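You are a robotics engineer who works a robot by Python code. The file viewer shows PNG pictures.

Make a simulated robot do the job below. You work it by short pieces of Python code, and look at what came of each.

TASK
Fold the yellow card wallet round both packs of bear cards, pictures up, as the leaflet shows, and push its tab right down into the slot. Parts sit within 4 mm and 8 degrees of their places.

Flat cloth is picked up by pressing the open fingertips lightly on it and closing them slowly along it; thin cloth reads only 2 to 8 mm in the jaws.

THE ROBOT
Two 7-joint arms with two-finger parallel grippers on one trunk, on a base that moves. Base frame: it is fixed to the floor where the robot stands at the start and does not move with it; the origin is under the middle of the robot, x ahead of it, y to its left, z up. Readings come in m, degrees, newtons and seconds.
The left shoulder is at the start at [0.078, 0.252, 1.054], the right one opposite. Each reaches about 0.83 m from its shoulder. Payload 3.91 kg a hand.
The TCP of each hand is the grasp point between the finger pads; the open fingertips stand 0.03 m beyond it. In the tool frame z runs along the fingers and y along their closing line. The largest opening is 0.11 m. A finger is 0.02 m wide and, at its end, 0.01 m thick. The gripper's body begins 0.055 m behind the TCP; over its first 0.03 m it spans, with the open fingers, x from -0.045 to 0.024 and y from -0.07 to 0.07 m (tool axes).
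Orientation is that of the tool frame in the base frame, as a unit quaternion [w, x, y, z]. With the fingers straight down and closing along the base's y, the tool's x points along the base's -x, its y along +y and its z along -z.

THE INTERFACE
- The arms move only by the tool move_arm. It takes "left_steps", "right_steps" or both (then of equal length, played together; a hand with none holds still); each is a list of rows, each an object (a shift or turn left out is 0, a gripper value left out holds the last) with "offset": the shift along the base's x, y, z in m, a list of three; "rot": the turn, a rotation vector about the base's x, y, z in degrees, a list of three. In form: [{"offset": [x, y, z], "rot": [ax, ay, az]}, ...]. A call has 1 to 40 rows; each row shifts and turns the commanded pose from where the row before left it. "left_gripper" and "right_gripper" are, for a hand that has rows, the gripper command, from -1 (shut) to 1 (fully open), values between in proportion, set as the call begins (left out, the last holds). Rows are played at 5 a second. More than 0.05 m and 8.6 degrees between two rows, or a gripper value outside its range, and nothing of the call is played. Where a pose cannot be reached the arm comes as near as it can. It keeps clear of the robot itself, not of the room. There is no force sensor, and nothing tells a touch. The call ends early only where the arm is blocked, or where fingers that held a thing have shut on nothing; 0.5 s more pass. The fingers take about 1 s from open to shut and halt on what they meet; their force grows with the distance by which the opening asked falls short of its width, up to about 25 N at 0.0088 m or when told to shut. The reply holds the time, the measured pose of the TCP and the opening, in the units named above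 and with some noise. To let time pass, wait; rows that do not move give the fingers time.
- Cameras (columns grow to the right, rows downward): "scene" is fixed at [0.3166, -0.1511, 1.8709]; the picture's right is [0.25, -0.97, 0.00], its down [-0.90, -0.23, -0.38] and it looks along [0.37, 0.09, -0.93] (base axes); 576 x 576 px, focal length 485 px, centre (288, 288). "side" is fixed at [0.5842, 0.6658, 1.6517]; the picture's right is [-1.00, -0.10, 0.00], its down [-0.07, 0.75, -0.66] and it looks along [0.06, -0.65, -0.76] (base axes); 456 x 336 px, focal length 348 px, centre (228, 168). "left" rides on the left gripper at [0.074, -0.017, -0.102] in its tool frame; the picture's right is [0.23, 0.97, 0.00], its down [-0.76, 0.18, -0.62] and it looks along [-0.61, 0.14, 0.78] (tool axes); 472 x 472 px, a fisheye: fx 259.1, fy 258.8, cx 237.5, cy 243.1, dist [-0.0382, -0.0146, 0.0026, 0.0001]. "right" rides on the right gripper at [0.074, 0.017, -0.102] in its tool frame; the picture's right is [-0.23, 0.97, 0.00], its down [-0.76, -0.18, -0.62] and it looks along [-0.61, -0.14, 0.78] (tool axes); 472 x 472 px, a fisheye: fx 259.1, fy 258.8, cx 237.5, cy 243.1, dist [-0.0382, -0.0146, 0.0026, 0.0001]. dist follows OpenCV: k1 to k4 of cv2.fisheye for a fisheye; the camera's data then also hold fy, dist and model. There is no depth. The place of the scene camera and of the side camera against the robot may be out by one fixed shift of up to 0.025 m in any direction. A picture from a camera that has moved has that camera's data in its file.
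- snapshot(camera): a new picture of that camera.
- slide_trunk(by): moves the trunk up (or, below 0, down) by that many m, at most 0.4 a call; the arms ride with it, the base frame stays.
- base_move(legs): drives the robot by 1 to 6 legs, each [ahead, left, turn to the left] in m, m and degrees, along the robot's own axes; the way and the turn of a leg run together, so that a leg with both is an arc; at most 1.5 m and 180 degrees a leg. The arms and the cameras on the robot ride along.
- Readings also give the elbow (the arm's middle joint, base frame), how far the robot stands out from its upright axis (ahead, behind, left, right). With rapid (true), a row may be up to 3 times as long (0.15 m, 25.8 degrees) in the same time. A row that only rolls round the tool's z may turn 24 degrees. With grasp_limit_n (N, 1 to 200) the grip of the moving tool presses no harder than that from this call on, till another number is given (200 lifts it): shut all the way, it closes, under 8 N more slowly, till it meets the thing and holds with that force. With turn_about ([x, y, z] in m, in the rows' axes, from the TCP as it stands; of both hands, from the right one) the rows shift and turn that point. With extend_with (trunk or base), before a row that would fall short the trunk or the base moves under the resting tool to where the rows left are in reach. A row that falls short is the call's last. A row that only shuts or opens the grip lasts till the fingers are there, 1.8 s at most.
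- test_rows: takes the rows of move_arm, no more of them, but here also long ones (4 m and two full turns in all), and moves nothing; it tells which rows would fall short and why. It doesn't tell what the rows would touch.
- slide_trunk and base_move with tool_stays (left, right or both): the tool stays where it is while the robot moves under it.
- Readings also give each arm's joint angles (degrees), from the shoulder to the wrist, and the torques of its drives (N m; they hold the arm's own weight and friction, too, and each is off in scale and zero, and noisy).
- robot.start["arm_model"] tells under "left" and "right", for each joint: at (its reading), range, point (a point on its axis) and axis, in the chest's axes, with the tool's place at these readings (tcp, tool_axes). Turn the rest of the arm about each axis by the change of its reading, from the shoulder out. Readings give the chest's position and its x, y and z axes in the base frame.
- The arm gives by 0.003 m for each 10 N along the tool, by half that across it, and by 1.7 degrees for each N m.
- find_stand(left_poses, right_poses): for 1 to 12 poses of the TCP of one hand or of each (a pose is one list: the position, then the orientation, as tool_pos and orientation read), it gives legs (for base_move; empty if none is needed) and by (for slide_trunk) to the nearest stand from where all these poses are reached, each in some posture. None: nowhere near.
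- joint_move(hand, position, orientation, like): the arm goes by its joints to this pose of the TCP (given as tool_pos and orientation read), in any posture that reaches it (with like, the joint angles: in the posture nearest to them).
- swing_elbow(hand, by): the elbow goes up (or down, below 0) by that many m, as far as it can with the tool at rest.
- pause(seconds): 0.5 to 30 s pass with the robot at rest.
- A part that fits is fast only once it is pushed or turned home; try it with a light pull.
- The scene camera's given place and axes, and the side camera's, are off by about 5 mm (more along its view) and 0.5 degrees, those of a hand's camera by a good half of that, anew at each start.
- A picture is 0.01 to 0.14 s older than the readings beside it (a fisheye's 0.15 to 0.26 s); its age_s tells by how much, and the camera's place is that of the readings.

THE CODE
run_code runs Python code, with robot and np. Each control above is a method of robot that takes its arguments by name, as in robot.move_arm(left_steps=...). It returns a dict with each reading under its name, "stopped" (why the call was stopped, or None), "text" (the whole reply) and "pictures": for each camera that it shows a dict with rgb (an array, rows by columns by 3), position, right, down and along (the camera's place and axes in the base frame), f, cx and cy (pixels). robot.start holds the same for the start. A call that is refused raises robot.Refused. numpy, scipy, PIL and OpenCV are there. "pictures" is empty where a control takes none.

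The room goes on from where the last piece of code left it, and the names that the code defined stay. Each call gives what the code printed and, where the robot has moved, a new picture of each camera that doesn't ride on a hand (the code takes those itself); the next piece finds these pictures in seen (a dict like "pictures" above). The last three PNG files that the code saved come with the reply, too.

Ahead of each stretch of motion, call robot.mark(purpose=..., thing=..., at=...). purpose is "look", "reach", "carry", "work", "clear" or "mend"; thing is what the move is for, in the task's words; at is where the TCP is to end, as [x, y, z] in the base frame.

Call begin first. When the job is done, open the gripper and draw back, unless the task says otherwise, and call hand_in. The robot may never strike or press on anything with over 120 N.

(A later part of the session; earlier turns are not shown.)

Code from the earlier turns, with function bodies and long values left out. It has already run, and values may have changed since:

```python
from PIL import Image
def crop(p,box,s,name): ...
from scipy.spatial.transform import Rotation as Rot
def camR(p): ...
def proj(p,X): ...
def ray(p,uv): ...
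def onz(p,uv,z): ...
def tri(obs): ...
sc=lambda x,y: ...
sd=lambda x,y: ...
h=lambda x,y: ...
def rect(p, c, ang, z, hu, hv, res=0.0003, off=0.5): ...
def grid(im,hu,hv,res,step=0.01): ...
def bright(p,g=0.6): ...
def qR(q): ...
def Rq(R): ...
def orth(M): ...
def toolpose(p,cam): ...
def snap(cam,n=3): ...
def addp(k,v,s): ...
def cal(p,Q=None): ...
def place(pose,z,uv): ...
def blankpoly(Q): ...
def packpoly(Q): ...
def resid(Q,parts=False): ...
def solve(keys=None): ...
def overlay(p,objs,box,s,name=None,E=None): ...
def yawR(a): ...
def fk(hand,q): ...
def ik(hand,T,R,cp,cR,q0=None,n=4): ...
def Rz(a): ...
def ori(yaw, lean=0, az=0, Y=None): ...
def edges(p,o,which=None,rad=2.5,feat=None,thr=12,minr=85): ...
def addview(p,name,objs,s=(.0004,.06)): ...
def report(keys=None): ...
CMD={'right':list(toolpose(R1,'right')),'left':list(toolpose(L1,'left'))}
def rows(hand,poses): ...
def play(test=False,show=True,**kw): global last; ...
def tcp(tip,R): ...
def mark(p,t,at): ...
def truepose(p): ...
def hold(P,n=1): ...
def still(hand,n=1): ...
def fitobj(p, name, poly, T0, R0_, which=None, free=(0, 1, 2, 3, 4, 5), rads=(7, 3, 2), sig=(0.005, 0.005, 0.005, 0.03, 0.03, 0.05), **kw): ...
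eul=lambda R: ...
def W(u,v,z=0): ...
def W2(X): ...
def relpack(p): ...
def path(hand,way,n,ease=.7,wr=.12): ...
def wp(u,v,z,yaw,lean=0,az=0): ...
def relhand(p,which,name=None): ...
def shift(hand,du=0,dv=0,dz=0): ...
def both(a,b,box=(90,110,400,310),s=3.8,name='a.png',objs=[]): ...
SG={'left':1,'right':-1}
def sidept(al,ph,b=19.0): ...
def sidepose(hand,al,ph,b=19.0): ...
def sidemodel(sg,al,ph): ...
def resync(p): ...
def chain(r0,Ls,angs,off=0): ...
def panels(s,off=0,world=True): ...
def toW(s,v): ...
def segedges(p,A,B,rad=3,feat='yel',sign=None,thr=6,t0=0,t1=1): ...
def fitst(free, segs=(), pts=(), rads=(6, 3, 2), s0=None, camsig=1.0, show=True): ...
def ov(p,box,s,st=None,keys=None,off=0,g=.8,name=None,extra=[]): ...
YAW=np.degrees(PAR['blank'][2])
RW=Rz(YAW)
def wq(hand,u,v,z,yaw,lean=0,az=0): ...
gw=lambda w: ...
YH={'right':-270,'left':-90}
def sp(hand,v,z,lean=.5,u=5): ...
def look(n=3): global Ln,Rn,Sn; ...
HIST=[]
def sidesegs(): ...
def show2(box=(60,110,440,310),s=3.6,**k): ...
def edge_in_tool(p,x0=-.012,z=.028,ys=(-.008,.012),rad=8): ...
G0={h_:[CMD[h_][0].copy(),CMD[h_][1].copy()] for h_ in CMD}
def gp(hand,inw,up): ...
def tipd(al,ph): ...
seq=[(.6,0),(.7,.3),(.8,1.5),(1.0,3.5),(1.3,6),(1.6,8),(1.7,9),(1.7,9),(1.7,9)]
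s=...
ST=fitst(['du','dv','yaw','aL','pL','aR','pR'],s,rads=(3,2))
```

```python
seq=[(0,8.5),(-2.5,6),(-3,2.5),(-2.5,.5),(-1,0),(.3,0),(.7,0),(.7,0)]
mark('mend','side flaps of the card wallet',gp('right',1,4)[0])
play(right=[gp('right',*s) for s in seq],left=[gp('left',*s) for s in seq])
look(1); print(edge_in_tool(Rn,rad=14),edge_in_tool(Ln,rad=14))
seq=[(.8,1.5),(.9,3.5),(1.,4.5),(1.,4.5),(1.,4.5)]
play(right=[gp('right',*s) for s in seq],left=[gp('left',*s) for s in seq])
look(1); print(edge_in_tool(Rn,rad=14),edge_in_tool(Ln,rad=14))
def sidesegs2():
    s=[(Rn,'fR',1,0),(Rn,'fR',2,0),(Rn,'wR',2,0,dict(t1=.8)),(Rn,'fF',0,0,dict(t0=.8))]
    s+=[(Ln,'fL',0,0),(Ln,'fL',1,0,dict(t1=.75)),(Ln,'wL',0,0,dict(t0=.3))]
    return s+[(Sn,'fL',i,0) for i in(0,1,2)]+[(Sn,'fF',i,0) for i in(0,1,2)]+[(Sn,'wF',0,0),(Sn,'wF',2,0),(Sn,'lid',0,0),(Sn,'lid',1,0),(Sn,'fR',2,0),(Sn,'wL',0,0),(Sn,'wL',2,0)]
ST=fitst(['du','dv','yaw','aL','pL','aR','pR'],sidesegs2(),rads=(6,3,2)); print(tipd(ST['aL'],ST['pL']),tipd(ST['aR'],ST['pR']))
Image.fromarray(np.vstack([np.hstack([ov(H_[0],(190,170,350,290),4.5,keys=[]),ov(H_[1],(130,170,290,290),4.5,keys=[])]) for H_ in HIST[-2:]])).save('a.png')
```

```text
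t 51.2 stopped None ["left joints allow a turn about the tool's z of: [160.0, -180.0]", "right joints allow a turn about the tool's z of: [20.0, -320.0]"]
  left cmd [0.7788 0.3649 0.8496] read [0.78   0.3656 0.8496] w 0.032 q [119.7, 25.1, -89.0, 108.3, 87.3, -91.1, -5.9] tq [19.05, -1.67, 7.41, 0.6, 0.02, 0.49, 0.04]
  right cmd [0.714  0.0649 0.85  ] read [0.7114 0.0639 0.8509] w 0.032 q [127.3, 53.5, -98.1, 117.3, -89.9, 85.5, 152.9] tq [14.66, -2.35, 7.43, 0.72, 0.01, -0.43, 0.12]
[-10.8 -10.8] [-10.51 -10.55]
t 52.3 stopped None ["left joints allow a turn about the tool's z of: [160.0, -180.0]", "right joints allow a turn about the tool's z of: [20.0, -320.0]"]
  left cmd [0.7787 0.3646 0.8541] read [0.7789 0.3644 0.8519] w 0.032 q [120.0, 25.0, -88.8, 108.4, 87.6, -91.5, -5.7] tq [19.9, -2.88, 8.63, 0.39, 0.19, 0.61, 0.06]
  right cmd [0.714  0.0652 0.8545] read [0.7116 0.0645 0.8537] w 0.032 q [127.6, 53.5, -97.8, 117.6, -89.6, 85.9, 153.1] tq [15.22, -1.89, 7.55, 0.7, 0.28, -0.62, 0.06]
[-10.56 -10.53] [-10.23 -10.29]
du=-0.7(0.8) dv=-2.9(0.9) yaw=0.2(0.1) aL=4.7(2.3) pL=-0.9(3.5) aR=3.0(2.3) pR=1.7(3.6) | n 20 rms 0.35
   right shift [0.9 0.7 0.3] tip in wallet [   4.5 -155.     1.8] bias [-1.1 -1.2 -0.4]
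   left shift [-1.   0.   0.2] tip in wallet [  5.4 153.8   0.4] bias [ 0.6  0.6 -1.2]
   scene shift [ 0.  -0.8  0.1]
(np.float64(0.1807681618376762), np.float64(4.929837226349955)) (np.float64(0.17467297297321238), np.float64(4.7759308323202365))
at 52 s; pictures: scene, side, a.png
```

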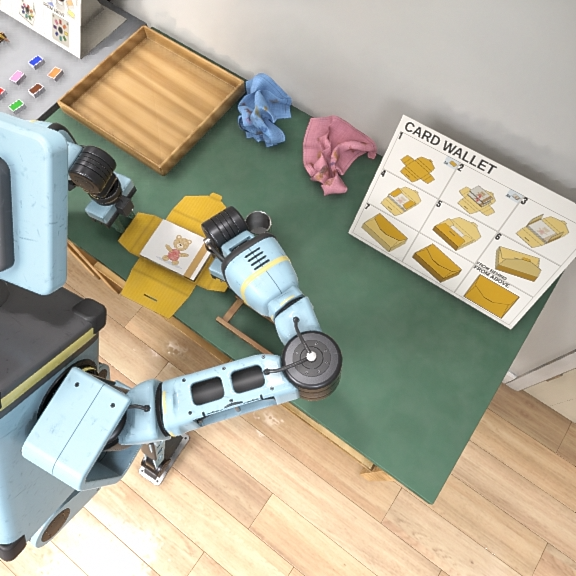

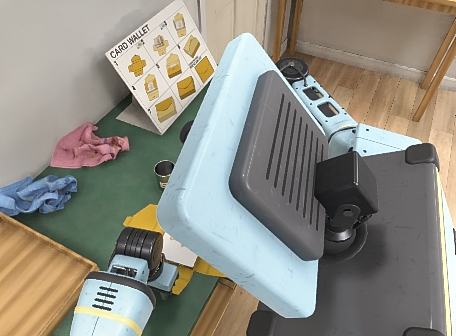

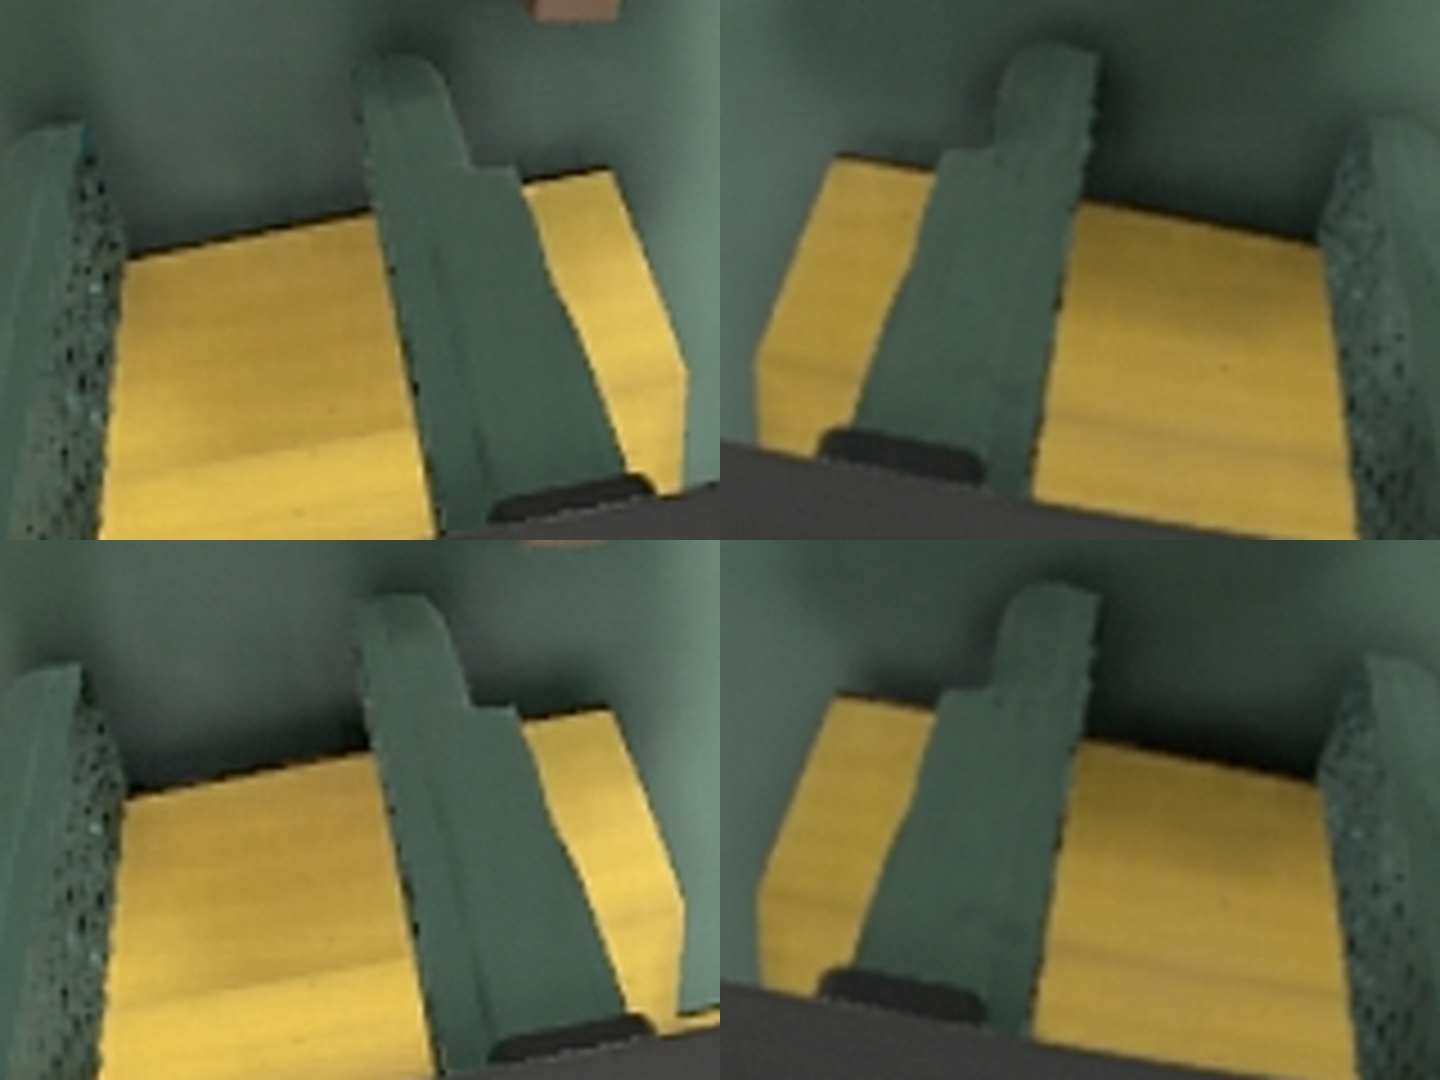

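```python
CP=np.array([-.010,0,.028])
G1={h_:[CMD[h_][0]+CMD[h_][1]@CP,CMD[h_][1].copy()] for h_ in CMD}
def cp(hand,al,ph,lean,extra=0,dz=0):
    i,z=tipd(al,ph); X=G1[hand][0]+RW@np.array([0,-SG[hand]*(i-.2+extra),z-4.8+dz])/1000
    R=Rot.from_rotvec(RW[:,0]*-SG[hand]*np.radians(lean)).as_matrix()@G1[hand][1]
    return (X-R@CP,R)
seq=[(4.5,3,2,.1),(6,6,6,.2),(8,10,11,.2),(11,13,16,.1),(14,16,20,0),(17,18,23,0),(19,20,25,0),(19,20,25,0),(19,20,25,0)]
print(RW.T@cp('left',*seq[-1])[1][:,2],RW.T@cp('right',*seq[-1])[1][:,2])
PR=[cp('right',*s) for s in seq]; PL=[cp('left',*s) for s in seq]
t=robot.test_rows(right_steps=rows('right',PR),left_steps=rows('left',PL))['text']; print(t)
if 'every row' in t:
    mark('work','side walls of the card wallet',PR[-1][0])
    play(right=PR,left=PL)
    look(1); print(edge_in_tool(Rn,rad=14),edge_in_tool(Ln,rad=14))
    show2(st={**ST,'aL':19,'pL':20,'aR':19,'pR':20})
```

```text
[-0.     -0.4147 -0.91  ] [ 0.      0.4147 -0.91  ]
every row is in reach
t 54.2 stopped None ["left joints allow a turn about the tool's z of: [150.0, -180.0]", "right joints allow a turn about the tool's z of: [30.0, -310.0]"]
  left cmd [0.7789 0.3654 0.8768] read [0.7788 0.3665 0.8753] w 0.032 q [113.1, 38.2, -79.6, 115.4, 90.8, -73.1, -13.2] tq [19.43, 0.39, 8.34, 1.36, 0.36, 0.45, 0.05]
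  right cmd [0.7139 0.0644 0.8772] read [0.7111 0.0646 0.8778] w 0.0321 q [123.3, 65.0, -91.2, 116.0, -73.9, 71.0, 137.1] tq [14.2, -1.3, 7.49, 1.08, 0.32, -0.39, 0.09]
[-12.4  -12.51] [-8.17 -7.91]
at 54 s; pictures: scene, side, a.png
```

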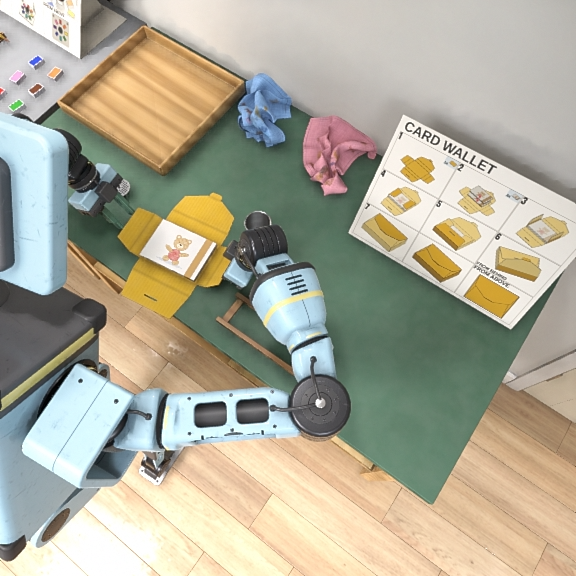

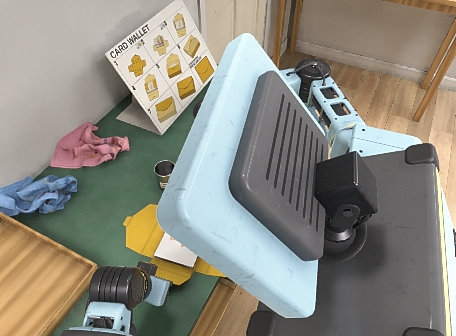

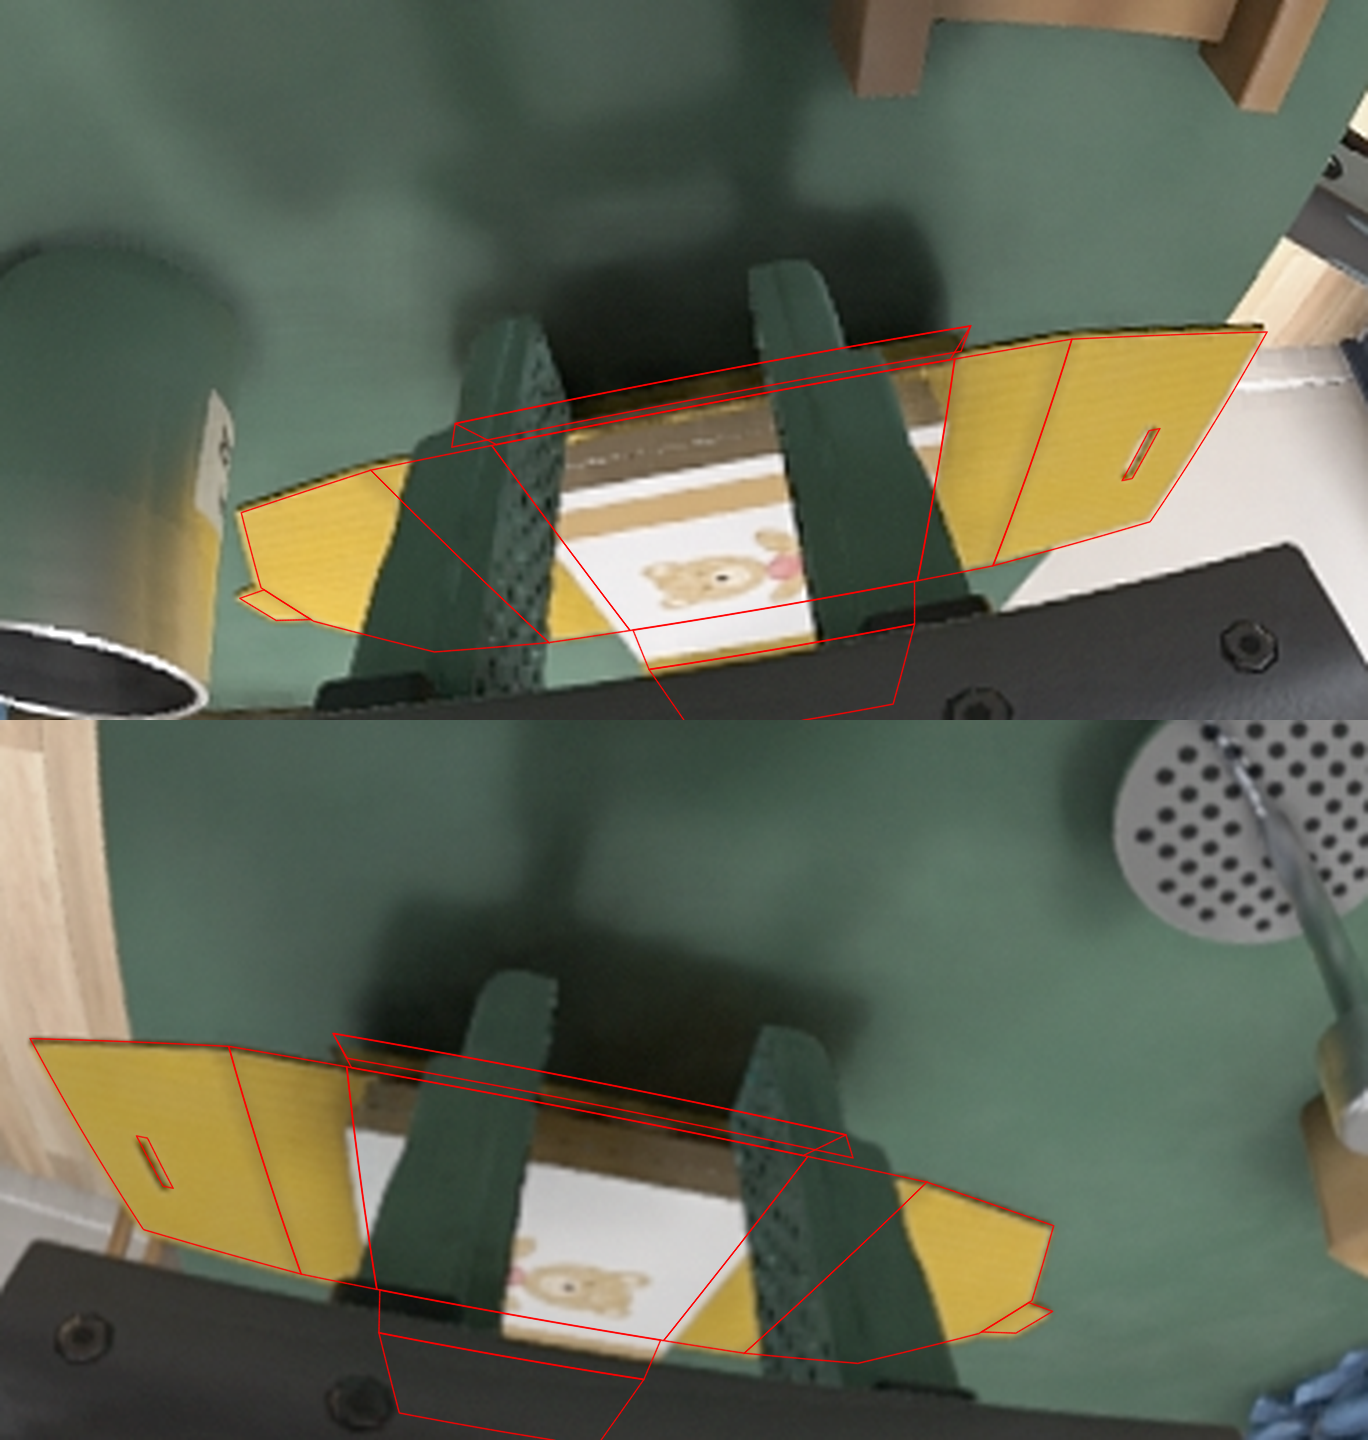

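```python
def look(n=3):
    global Rn,Ln,Sn,Dn
    Rn=snap('right',n); Ln=snap('left',n); Sn=snap('scene',n); Dn=snap('side',n); HIST.append((Rn,Ln,Sn,Dn))
look(3)
s=[(Rn,'fF',i,0) for i in(0,1,2)]+[(Rn,'wF',0,0),(Rn,'lid',4,0),(Rn,'lid',3,0),(Rn,'lid',1,0)]
s+=[(Ln,'fF',i,0) for i in(0,1,2)]+[(Ln,'wF',2,0),(Ln,'lid',0,0),(Ln,'lid',1,0),(Ln,'lid',3,0)]
s+=[(Sn,k,i,0) for i in(0,1,2) for k in('fL','fR','fF')]+[(Sn,k,i,0) for i in(0,2) for k in('wF','wL','wR')]+[(Sn,'lid',i,0) for i in(0,1,3,4)]
s+=[(Dn,'fL',2,0),(Dn,'fL',0,0),(Dn,'lid',0,0),(Dn,'lid',1,0),(Dn,'lid',3,0),(Dn,'fF',2,0)]
ST=fitst(['du','dv','yaw','aL','pL','aR','pR'],s,rads=(4,2,1.5),s0={**ST,'aL':19,'pL':20,'aR':19,'pR':20}); print(tipd(ST['aL'],ST['pL']),tipd(ST['aR'],ST['pR']))
ov(Sn,(90,175,270,325),7,name='a.png'); ov(Dn,(110,195,230,305),8,name='b.png',keys=[])
Image.fromarray(np.hstack([ov(Rn,(190,170,350,290),4.5,keys=[],g=.5),ov(Ln,(130,170,290,290),4.5,keys=[],g=.5)])).save('c.png')
```

```text
du=-0.4(0.6) dv=-4.0(0.6) yaw=0.2(0.1) aL=24.0(2.5) pL=13.3(4.6) aR=21.2(2.8) pR=23.8(4.3) | n 37 rms 0.53
   right shift [ 1.1 -0.5 -0.2] tip in wallet [   4.  -141.7   28. ] bias [-1.2 -1.   0.5]
   left shift [-0.7  0.6  0.8] tip in wallet [  5.7 142.   26.3] bias [ 1.1 -0.3 -0.7]
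   scene shift [-0.1 -0.2  0.3]
   side shift [-0.1  0.1  0. ]
(np.float64(10.571101421206379), np.float64(35.60639071919617)) (np.float64(13.54214041012358), np.float64(38.3437506468258))
at 54 s; pictures: a.png, b.png, c.png
```

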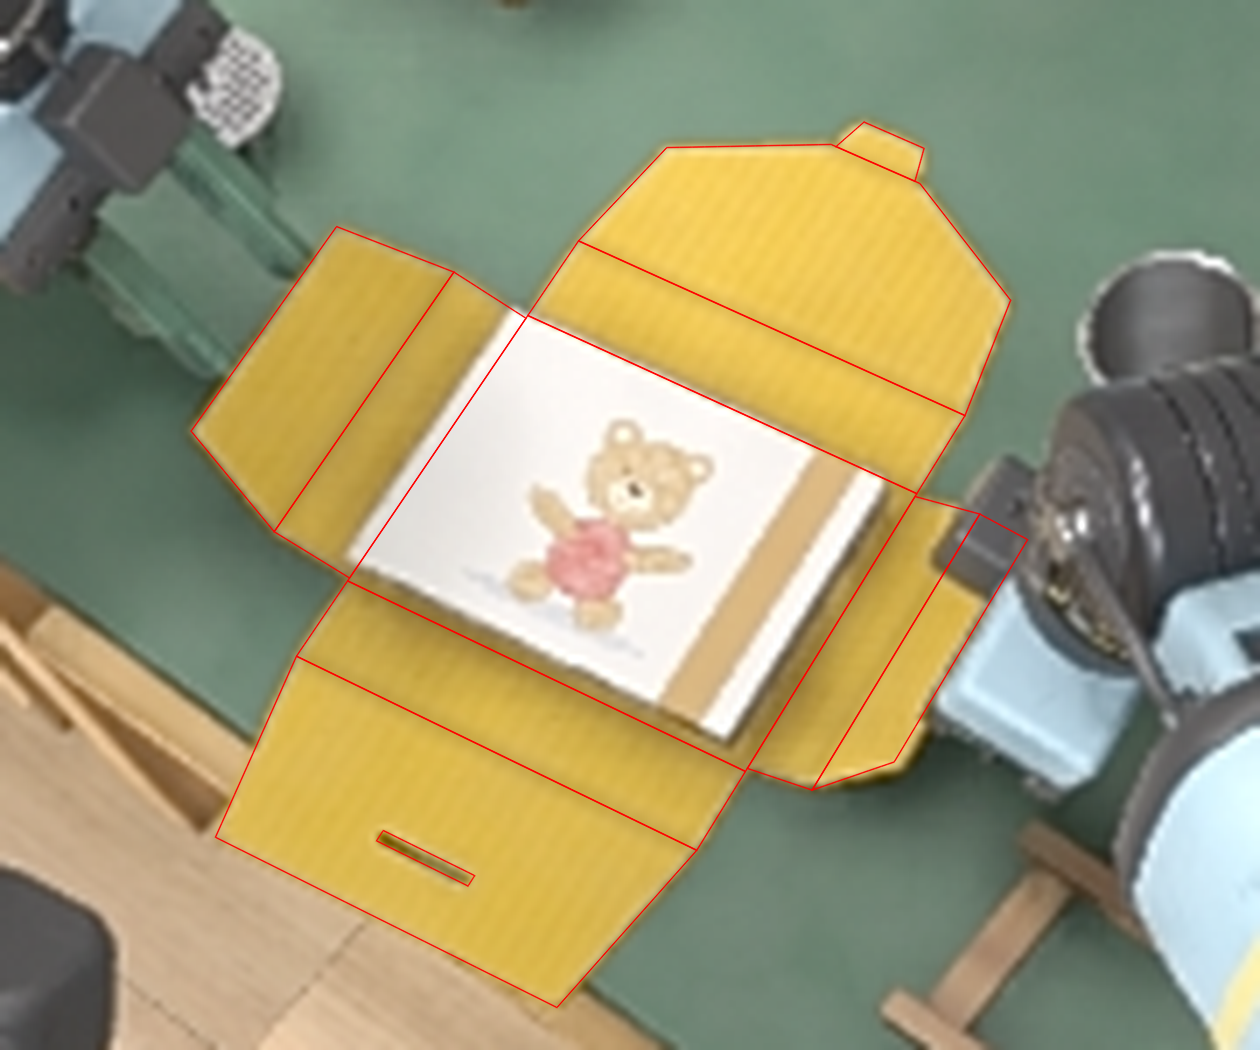

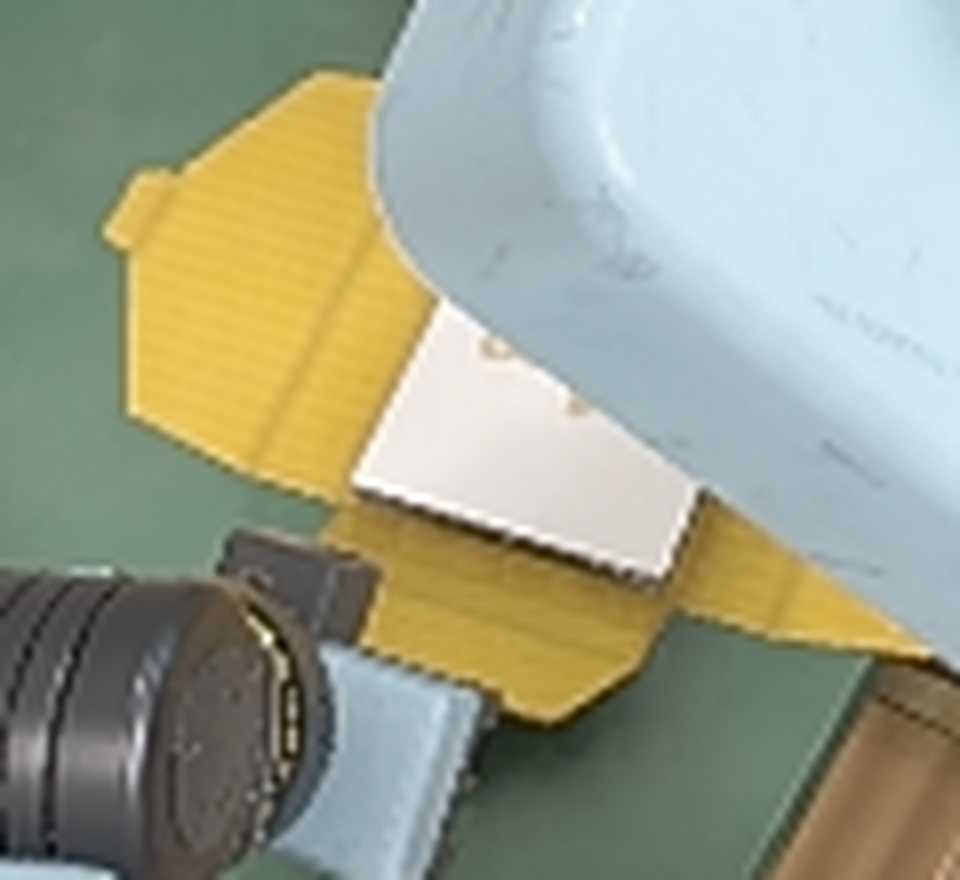

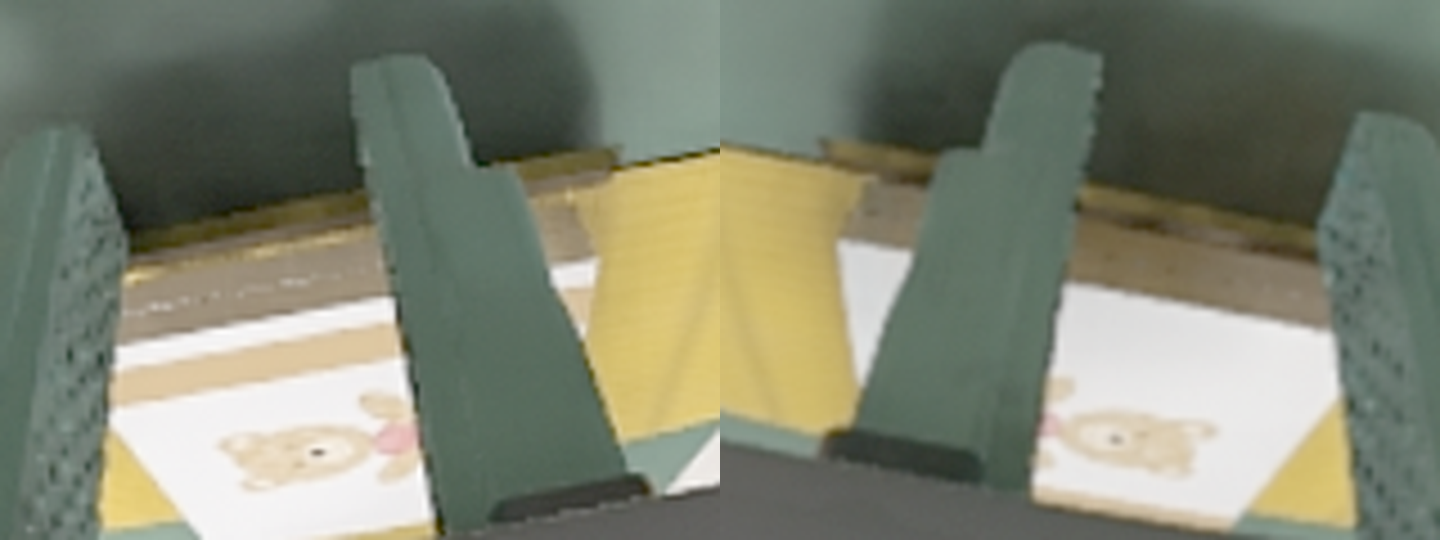

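```python
BIAS={'right':np.array([-1,-.3,.2]),'left':np.array([1,-.6,-.7])}
def wc(hand,pt,u,v,z,yaw,lean=0,az=0):
    # pose that puts tool point pt (mm) at wallet (u,v,z)
    x=Rz(ST['yaw'])@[u,v,z]+[ST['du'],ST['dv'],0]-BIAS[hand]; R=ori(yaw,lean,az,YAW+ST['yaw'])
    return (W(*(x/1000))-R@np.array(pt)/1000,R)
def sc_(hand,v,z,lean=24.5,u=3,pt=(-9.8,0,30)): return wc(hand,pt,u,SG[hand]*v,z,YH[hand],lean,90*SG[hand])
for h_ in SG: print(np.round(W2(CMD[h_][0]+CMD[h_][1]@[-.0098,0,.03])*1000+BIAS[h_]-[ST['du'],ST['dv'],0],1))
PP={h_:hold(path(h_,[sc_(h_,128.5,37.5,u=4.7),sc_(h_,121,43.5,u=4.7),sc_(h_,108,46,u=4.7),sc_(h_,88,41.5,u=4.7),sc_(h_,72,39.5,u=4.7)],14,ease=.6),1) for h_ in SG}
mark('work','side walls of the card wallet',PP['right'][-1][0])
play(**PP)
look(2)
ST.update(aL=97,pL=8,aR=97,pR=8)
show2(); ov(Sn,(90,175,270,325),6,name='b.png')
```

```text
[  5.1 132.8  30.4]
[   4.7 -132.    31.8]
t 57.4 stopped None ["left joints allow a turn about the tool's z of: [160.0, -180.0]", "right joints allow a turn about the tool's z of: [20.0, -320.0]"]
  left cmd [0.765  0.3062 0.8858] read [0.7666 0.3066 0.8843] w 0.032 q [114.4, 27.9, -79.9, 110.4, 88.6, -73.9, -7.5] tq [19.84, -1.66, 8.0, 0.63, 0.0, 0.57, 0.07]
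  right cmd [0.7272 0.123  0.8849] read [0.7264 0.1234 0.8851] w 0.0321 q [124.5, 56.6, -91.6, 117.1, -76.2, 68.8, 146.9] tq [15.3, -0.93, 7.61, 0.06, 0.21, -0.36, 0.07]
at 58 s; pictures: scene, side, a.png, b.png
```

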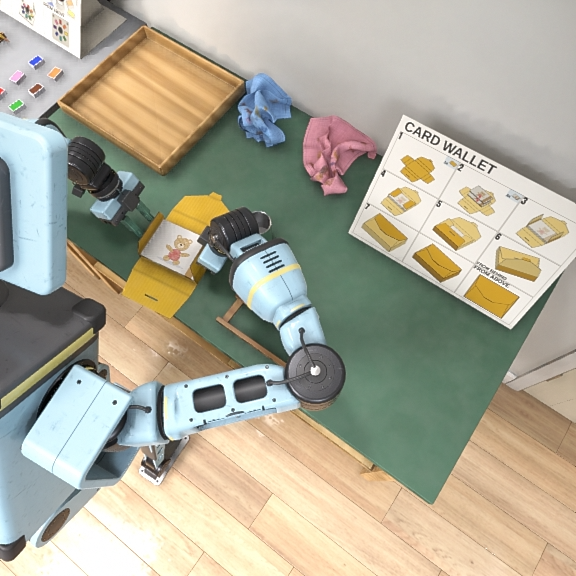

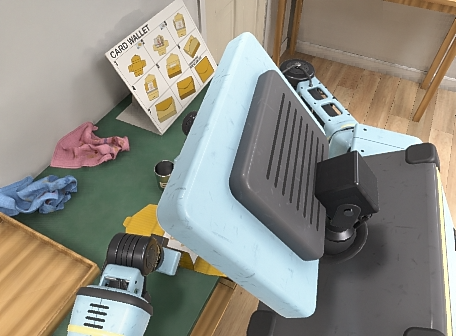

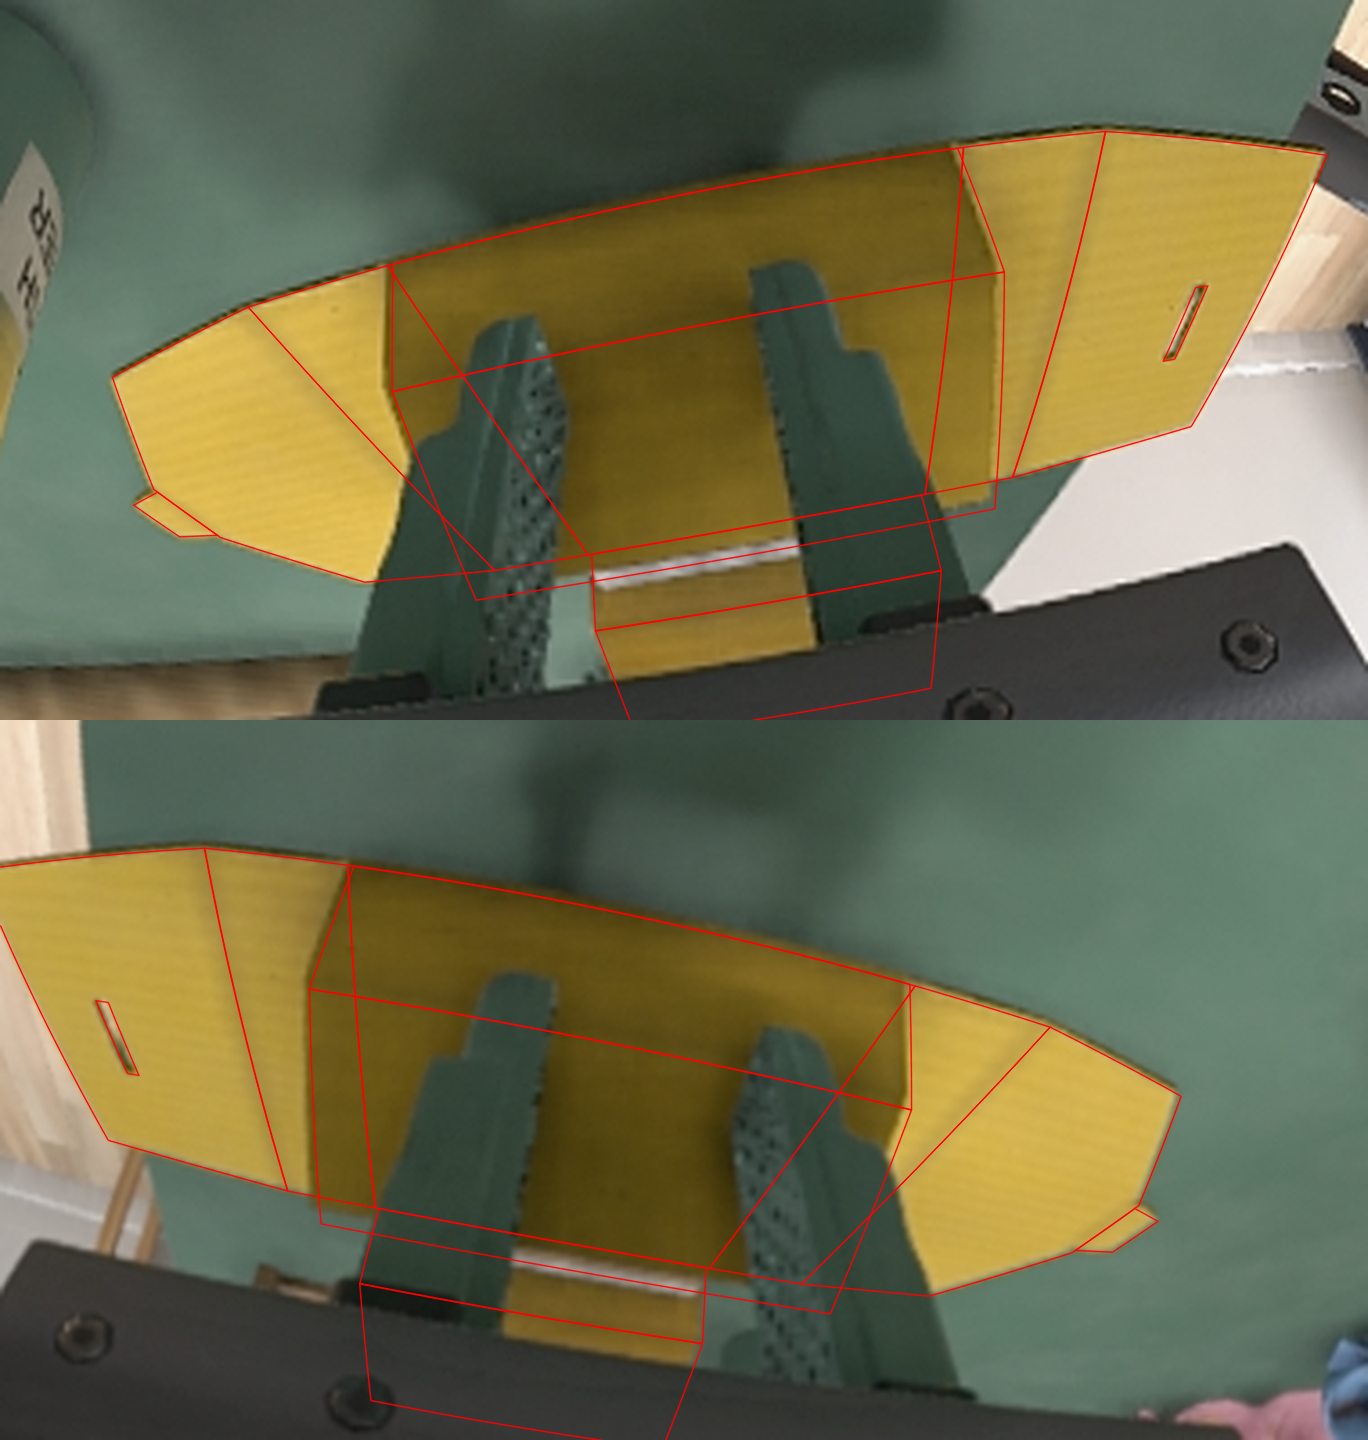

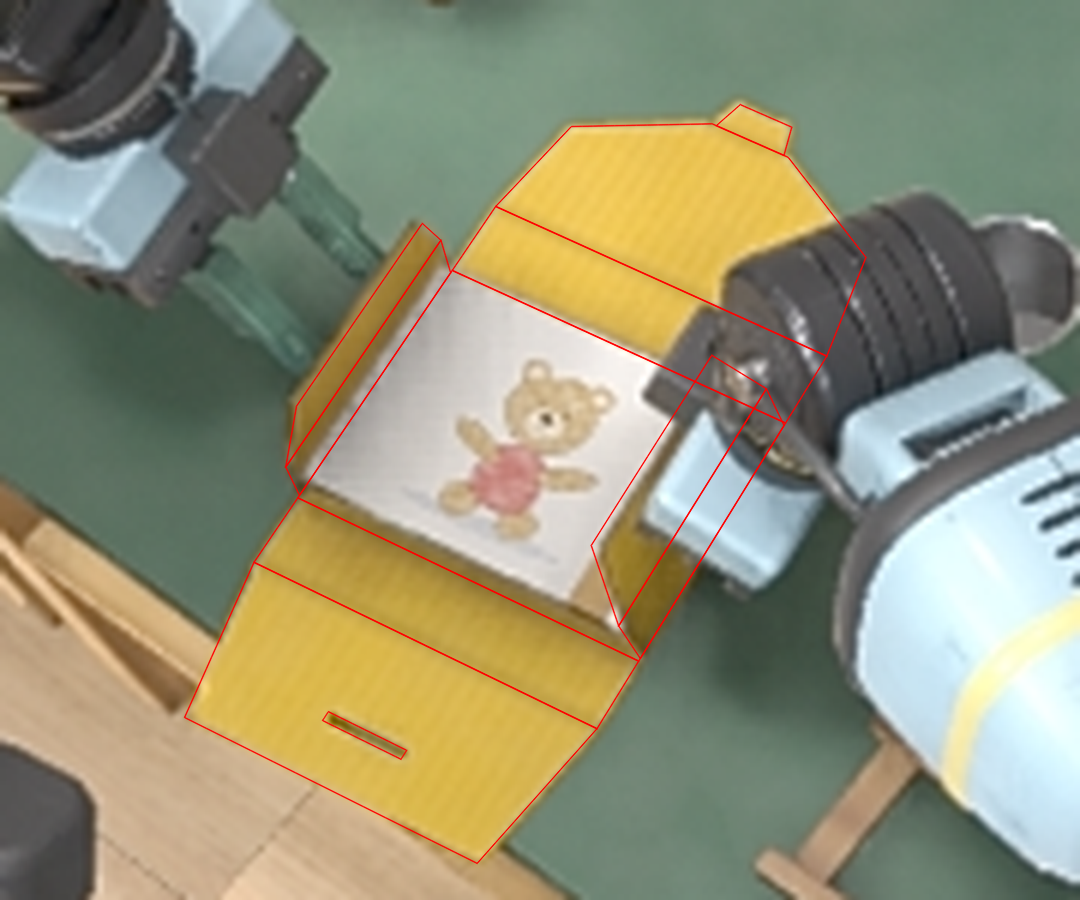

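```python
def chain(r0,Ls,angs,off=0):
    P=[];p=np.array([r0,-1.]);a=0
    for L,d in zip(Ls,angs):
        a+=np.radians(d); e=np.array([np.cos(a),np.sin(a)]); n=np.array([e[1],-e[0]]); P.append((p+n*(off-1),e)); p=p+L*e
    return P
def flatsegs():
    s=[(Rn,'fF',i,0) for i in(0,1,2)]+[(Rn,'wF',0,0),(Rn,'wB',2,0),(Rn,'lid',4,0),(Rn,'lid',3,0),(Rn,'lid',1,0)]
    s+=[(Ln,'fF',i,0) for i in(0,1,2)]+[(Ln,'wF',2,0),(Ln,'wB',0,0),(Ln,'lid',0,0),(Ln,'lid',1,0),(Ln,'lid',3,0)]
    return s+[(Sn,'fF',i,0) for i in(0,1,2)]+[(Sn,'wF',i,0) for i in(0,2)]+[(Sn,'lid',i,0) for i in(0,1)]
def upsegs():
    s=[]
    for p,k,o in((Rn,'R','L'),(Ln,'L','R')):
        s+=[(p,'w'+k,0,2),(p,'w'+k,2,2),(p,'f'+k,0,2),(p,'f'+k,2,2),(p,'f'+k,1,0,dict(t0=.25,t1=.75))]
    return s+[(Sn,'fL',1,2),(Sn,'fR',2,1)]
ST=fitst(['du','dv','dz','yaw','aL','pL','aR','pR'],flatsegs()+upsegs(),rads=(5,3,1.5))
PP={h_:hold(path(h_,[sc_(h_,82,42,u=4.7),sc_(h_,88,54,u=4.7)],5,ease=.6),2) for h_ in SG}
mark('reach','side flaps of the card wallet',PP['right'][-1][0])
play(**PP); look(2)
show2(keys=[]); ov(Sn,(90,175,270,325),6,name='b.png',keys=[])
```

```text
du=-0.1(0.8) dv=-4.2(0.7) dz=-0.1(0.7) yaw=0.6(0.1) aL=98.1(1.2) pL=3.4(2.3) aR=97.0(1.0) pR=2.8(2.4) | n 35 rms 0.76
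   right shift [ 0.6 -0.1 -0.1] tip in wallet [  4.5 -81.2  35.8] bias [-0.5 -0.7  0.5]
   left shift [-1.5  0.5 -0.4] tip in wallet [ 5.8 81.6 35.4] bias [ 2.  -0.1 -0.8]
   scene shift [ 0.3 -0.3  0.6]
t 59.0 stopped None ["left joints allow a turn about the tool's z of: [160.0, -180.0]", "right joints allow a turn about the tool's z of: [30.0, -320.0]"]
  left cmd [0.7681 0.3217 0.9003] read [0.7698 0.3207 0.8984] w 0.032 q [116.3, 30.4, -79.4, 111.9, 91.3, -74.4, -8.4] tq [20.26, -0.48, 8.17, 0.61, 0.12, 0.36, 0.03]
  right cmd [0.7247 0.107  0.8994] read [0.7241 0.1058 0.8996] w 0.0321 q [125.6, 58.9, -90.2, 116.7, -74.0, 71.2, 144.6] tq [14.83, -1.02, 7.32, 0.22, 0.16, -0.36, 0.08]
at 59 s; pictures: scene, side, a.png, b.png
```

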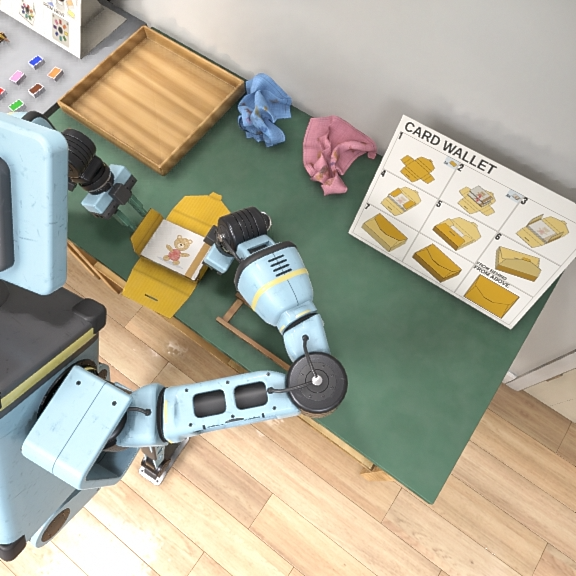

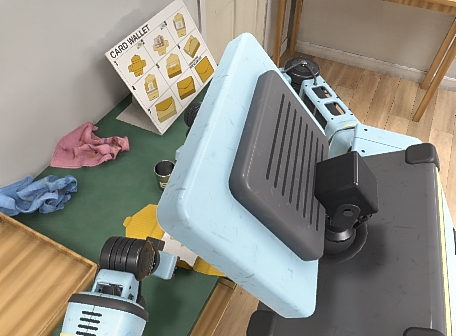

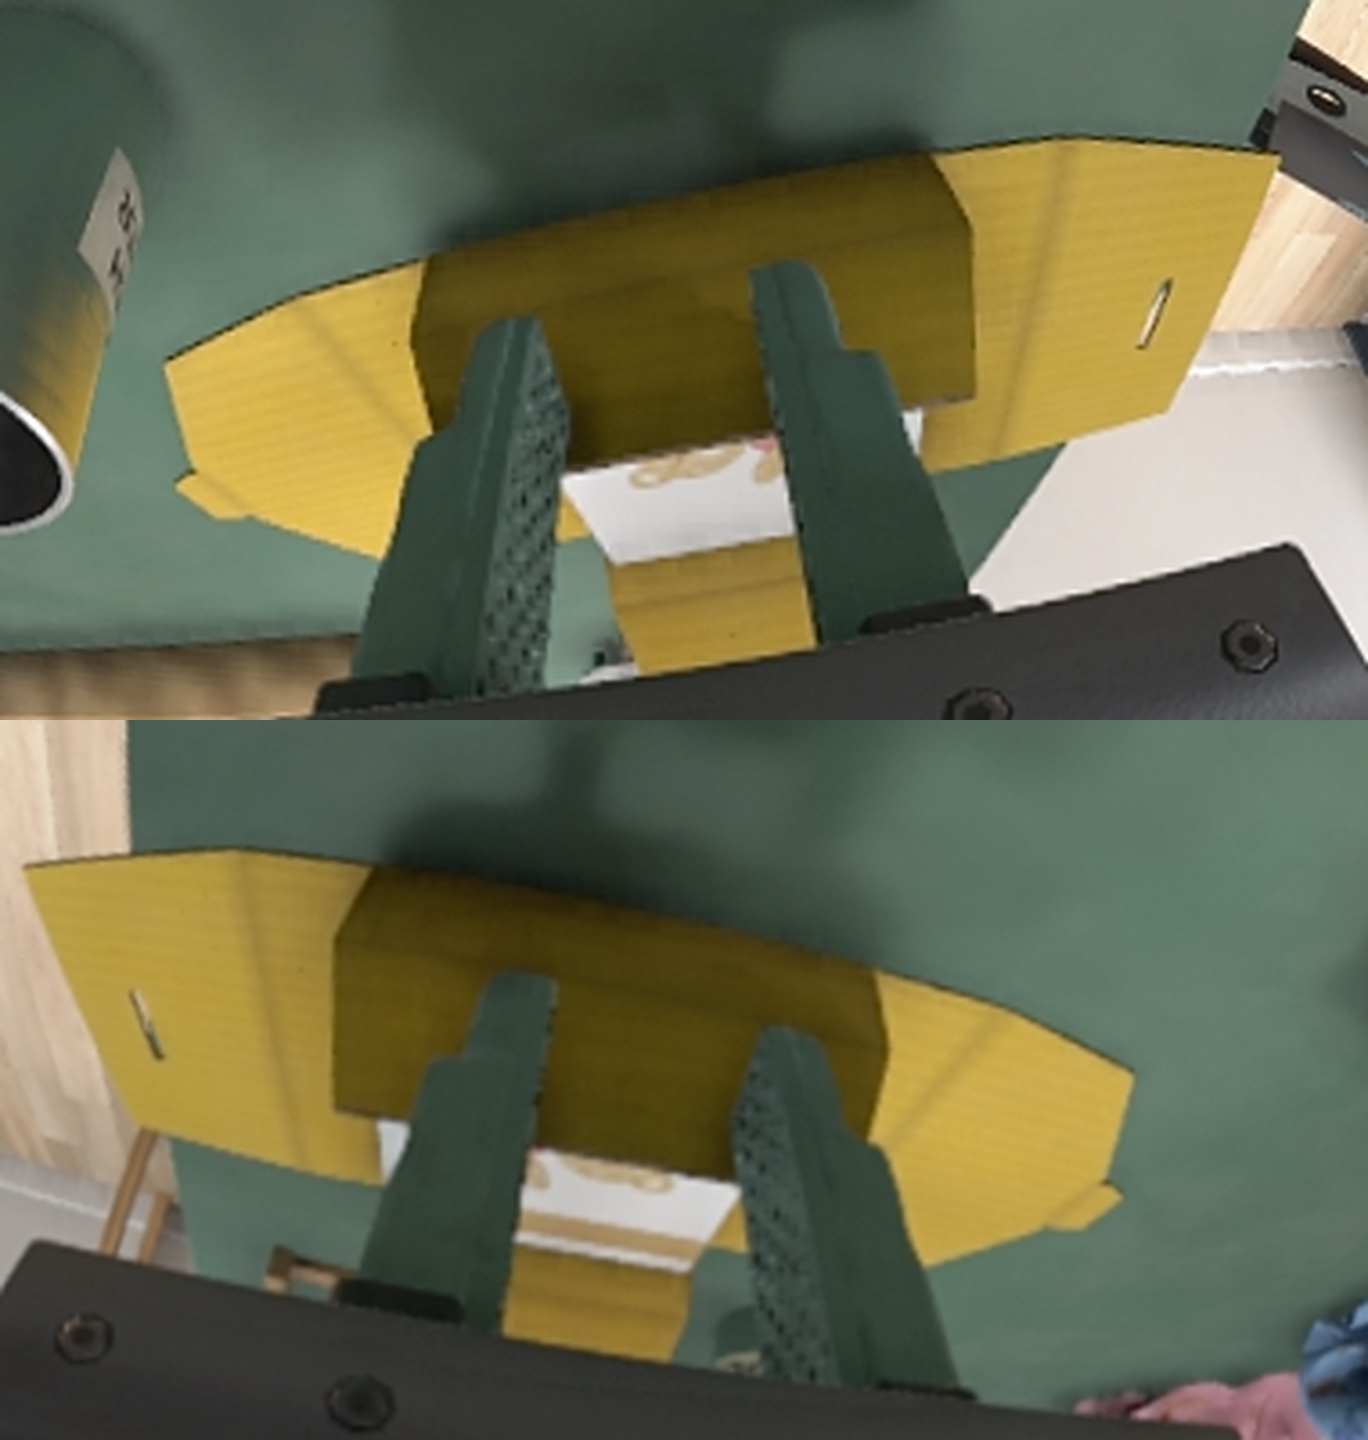

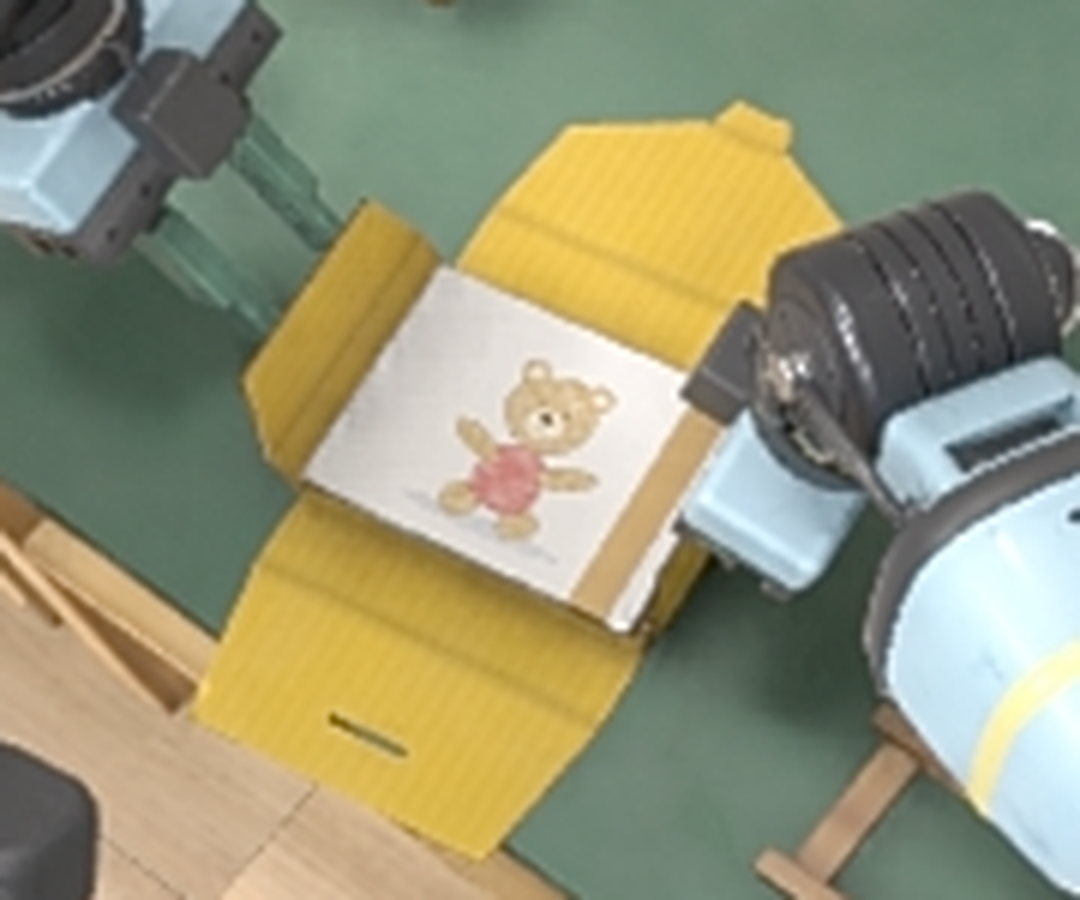

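```python
ST=fitst(['du','dv','dz','yaw','aL','pL','aR','pR'],flatsegs()+upsegs(),rads=(5,3,1.5),s0={**ST,'aL':80,'aR':80,'pL':0,'pR':0})
show2()
```

```text
du=0.5(0.6) dv=-4.0(0.7) dz=0.2(0.7) yaw=0.6(0.1) aL=81.3(1.3) pL=4.8(2.5) aR=79.0(1.1) pR=-0.2(1.9) | n 35 rms 0.87
   right shift [ 0.1 -0.2 -0.2] tip in wallet [  5.4 -98.1  50.3] bias [ 0.3 -1.3  0.7]
   left shift [ 0.3  0.6 -0.2] tip in wallet [ 5.2 96.6 49.9] bias [ 2.1 -0.8 -0.6]
   scene shift [-0.4 -0.4  0.4]
at 59 s; pictures: a.png
```

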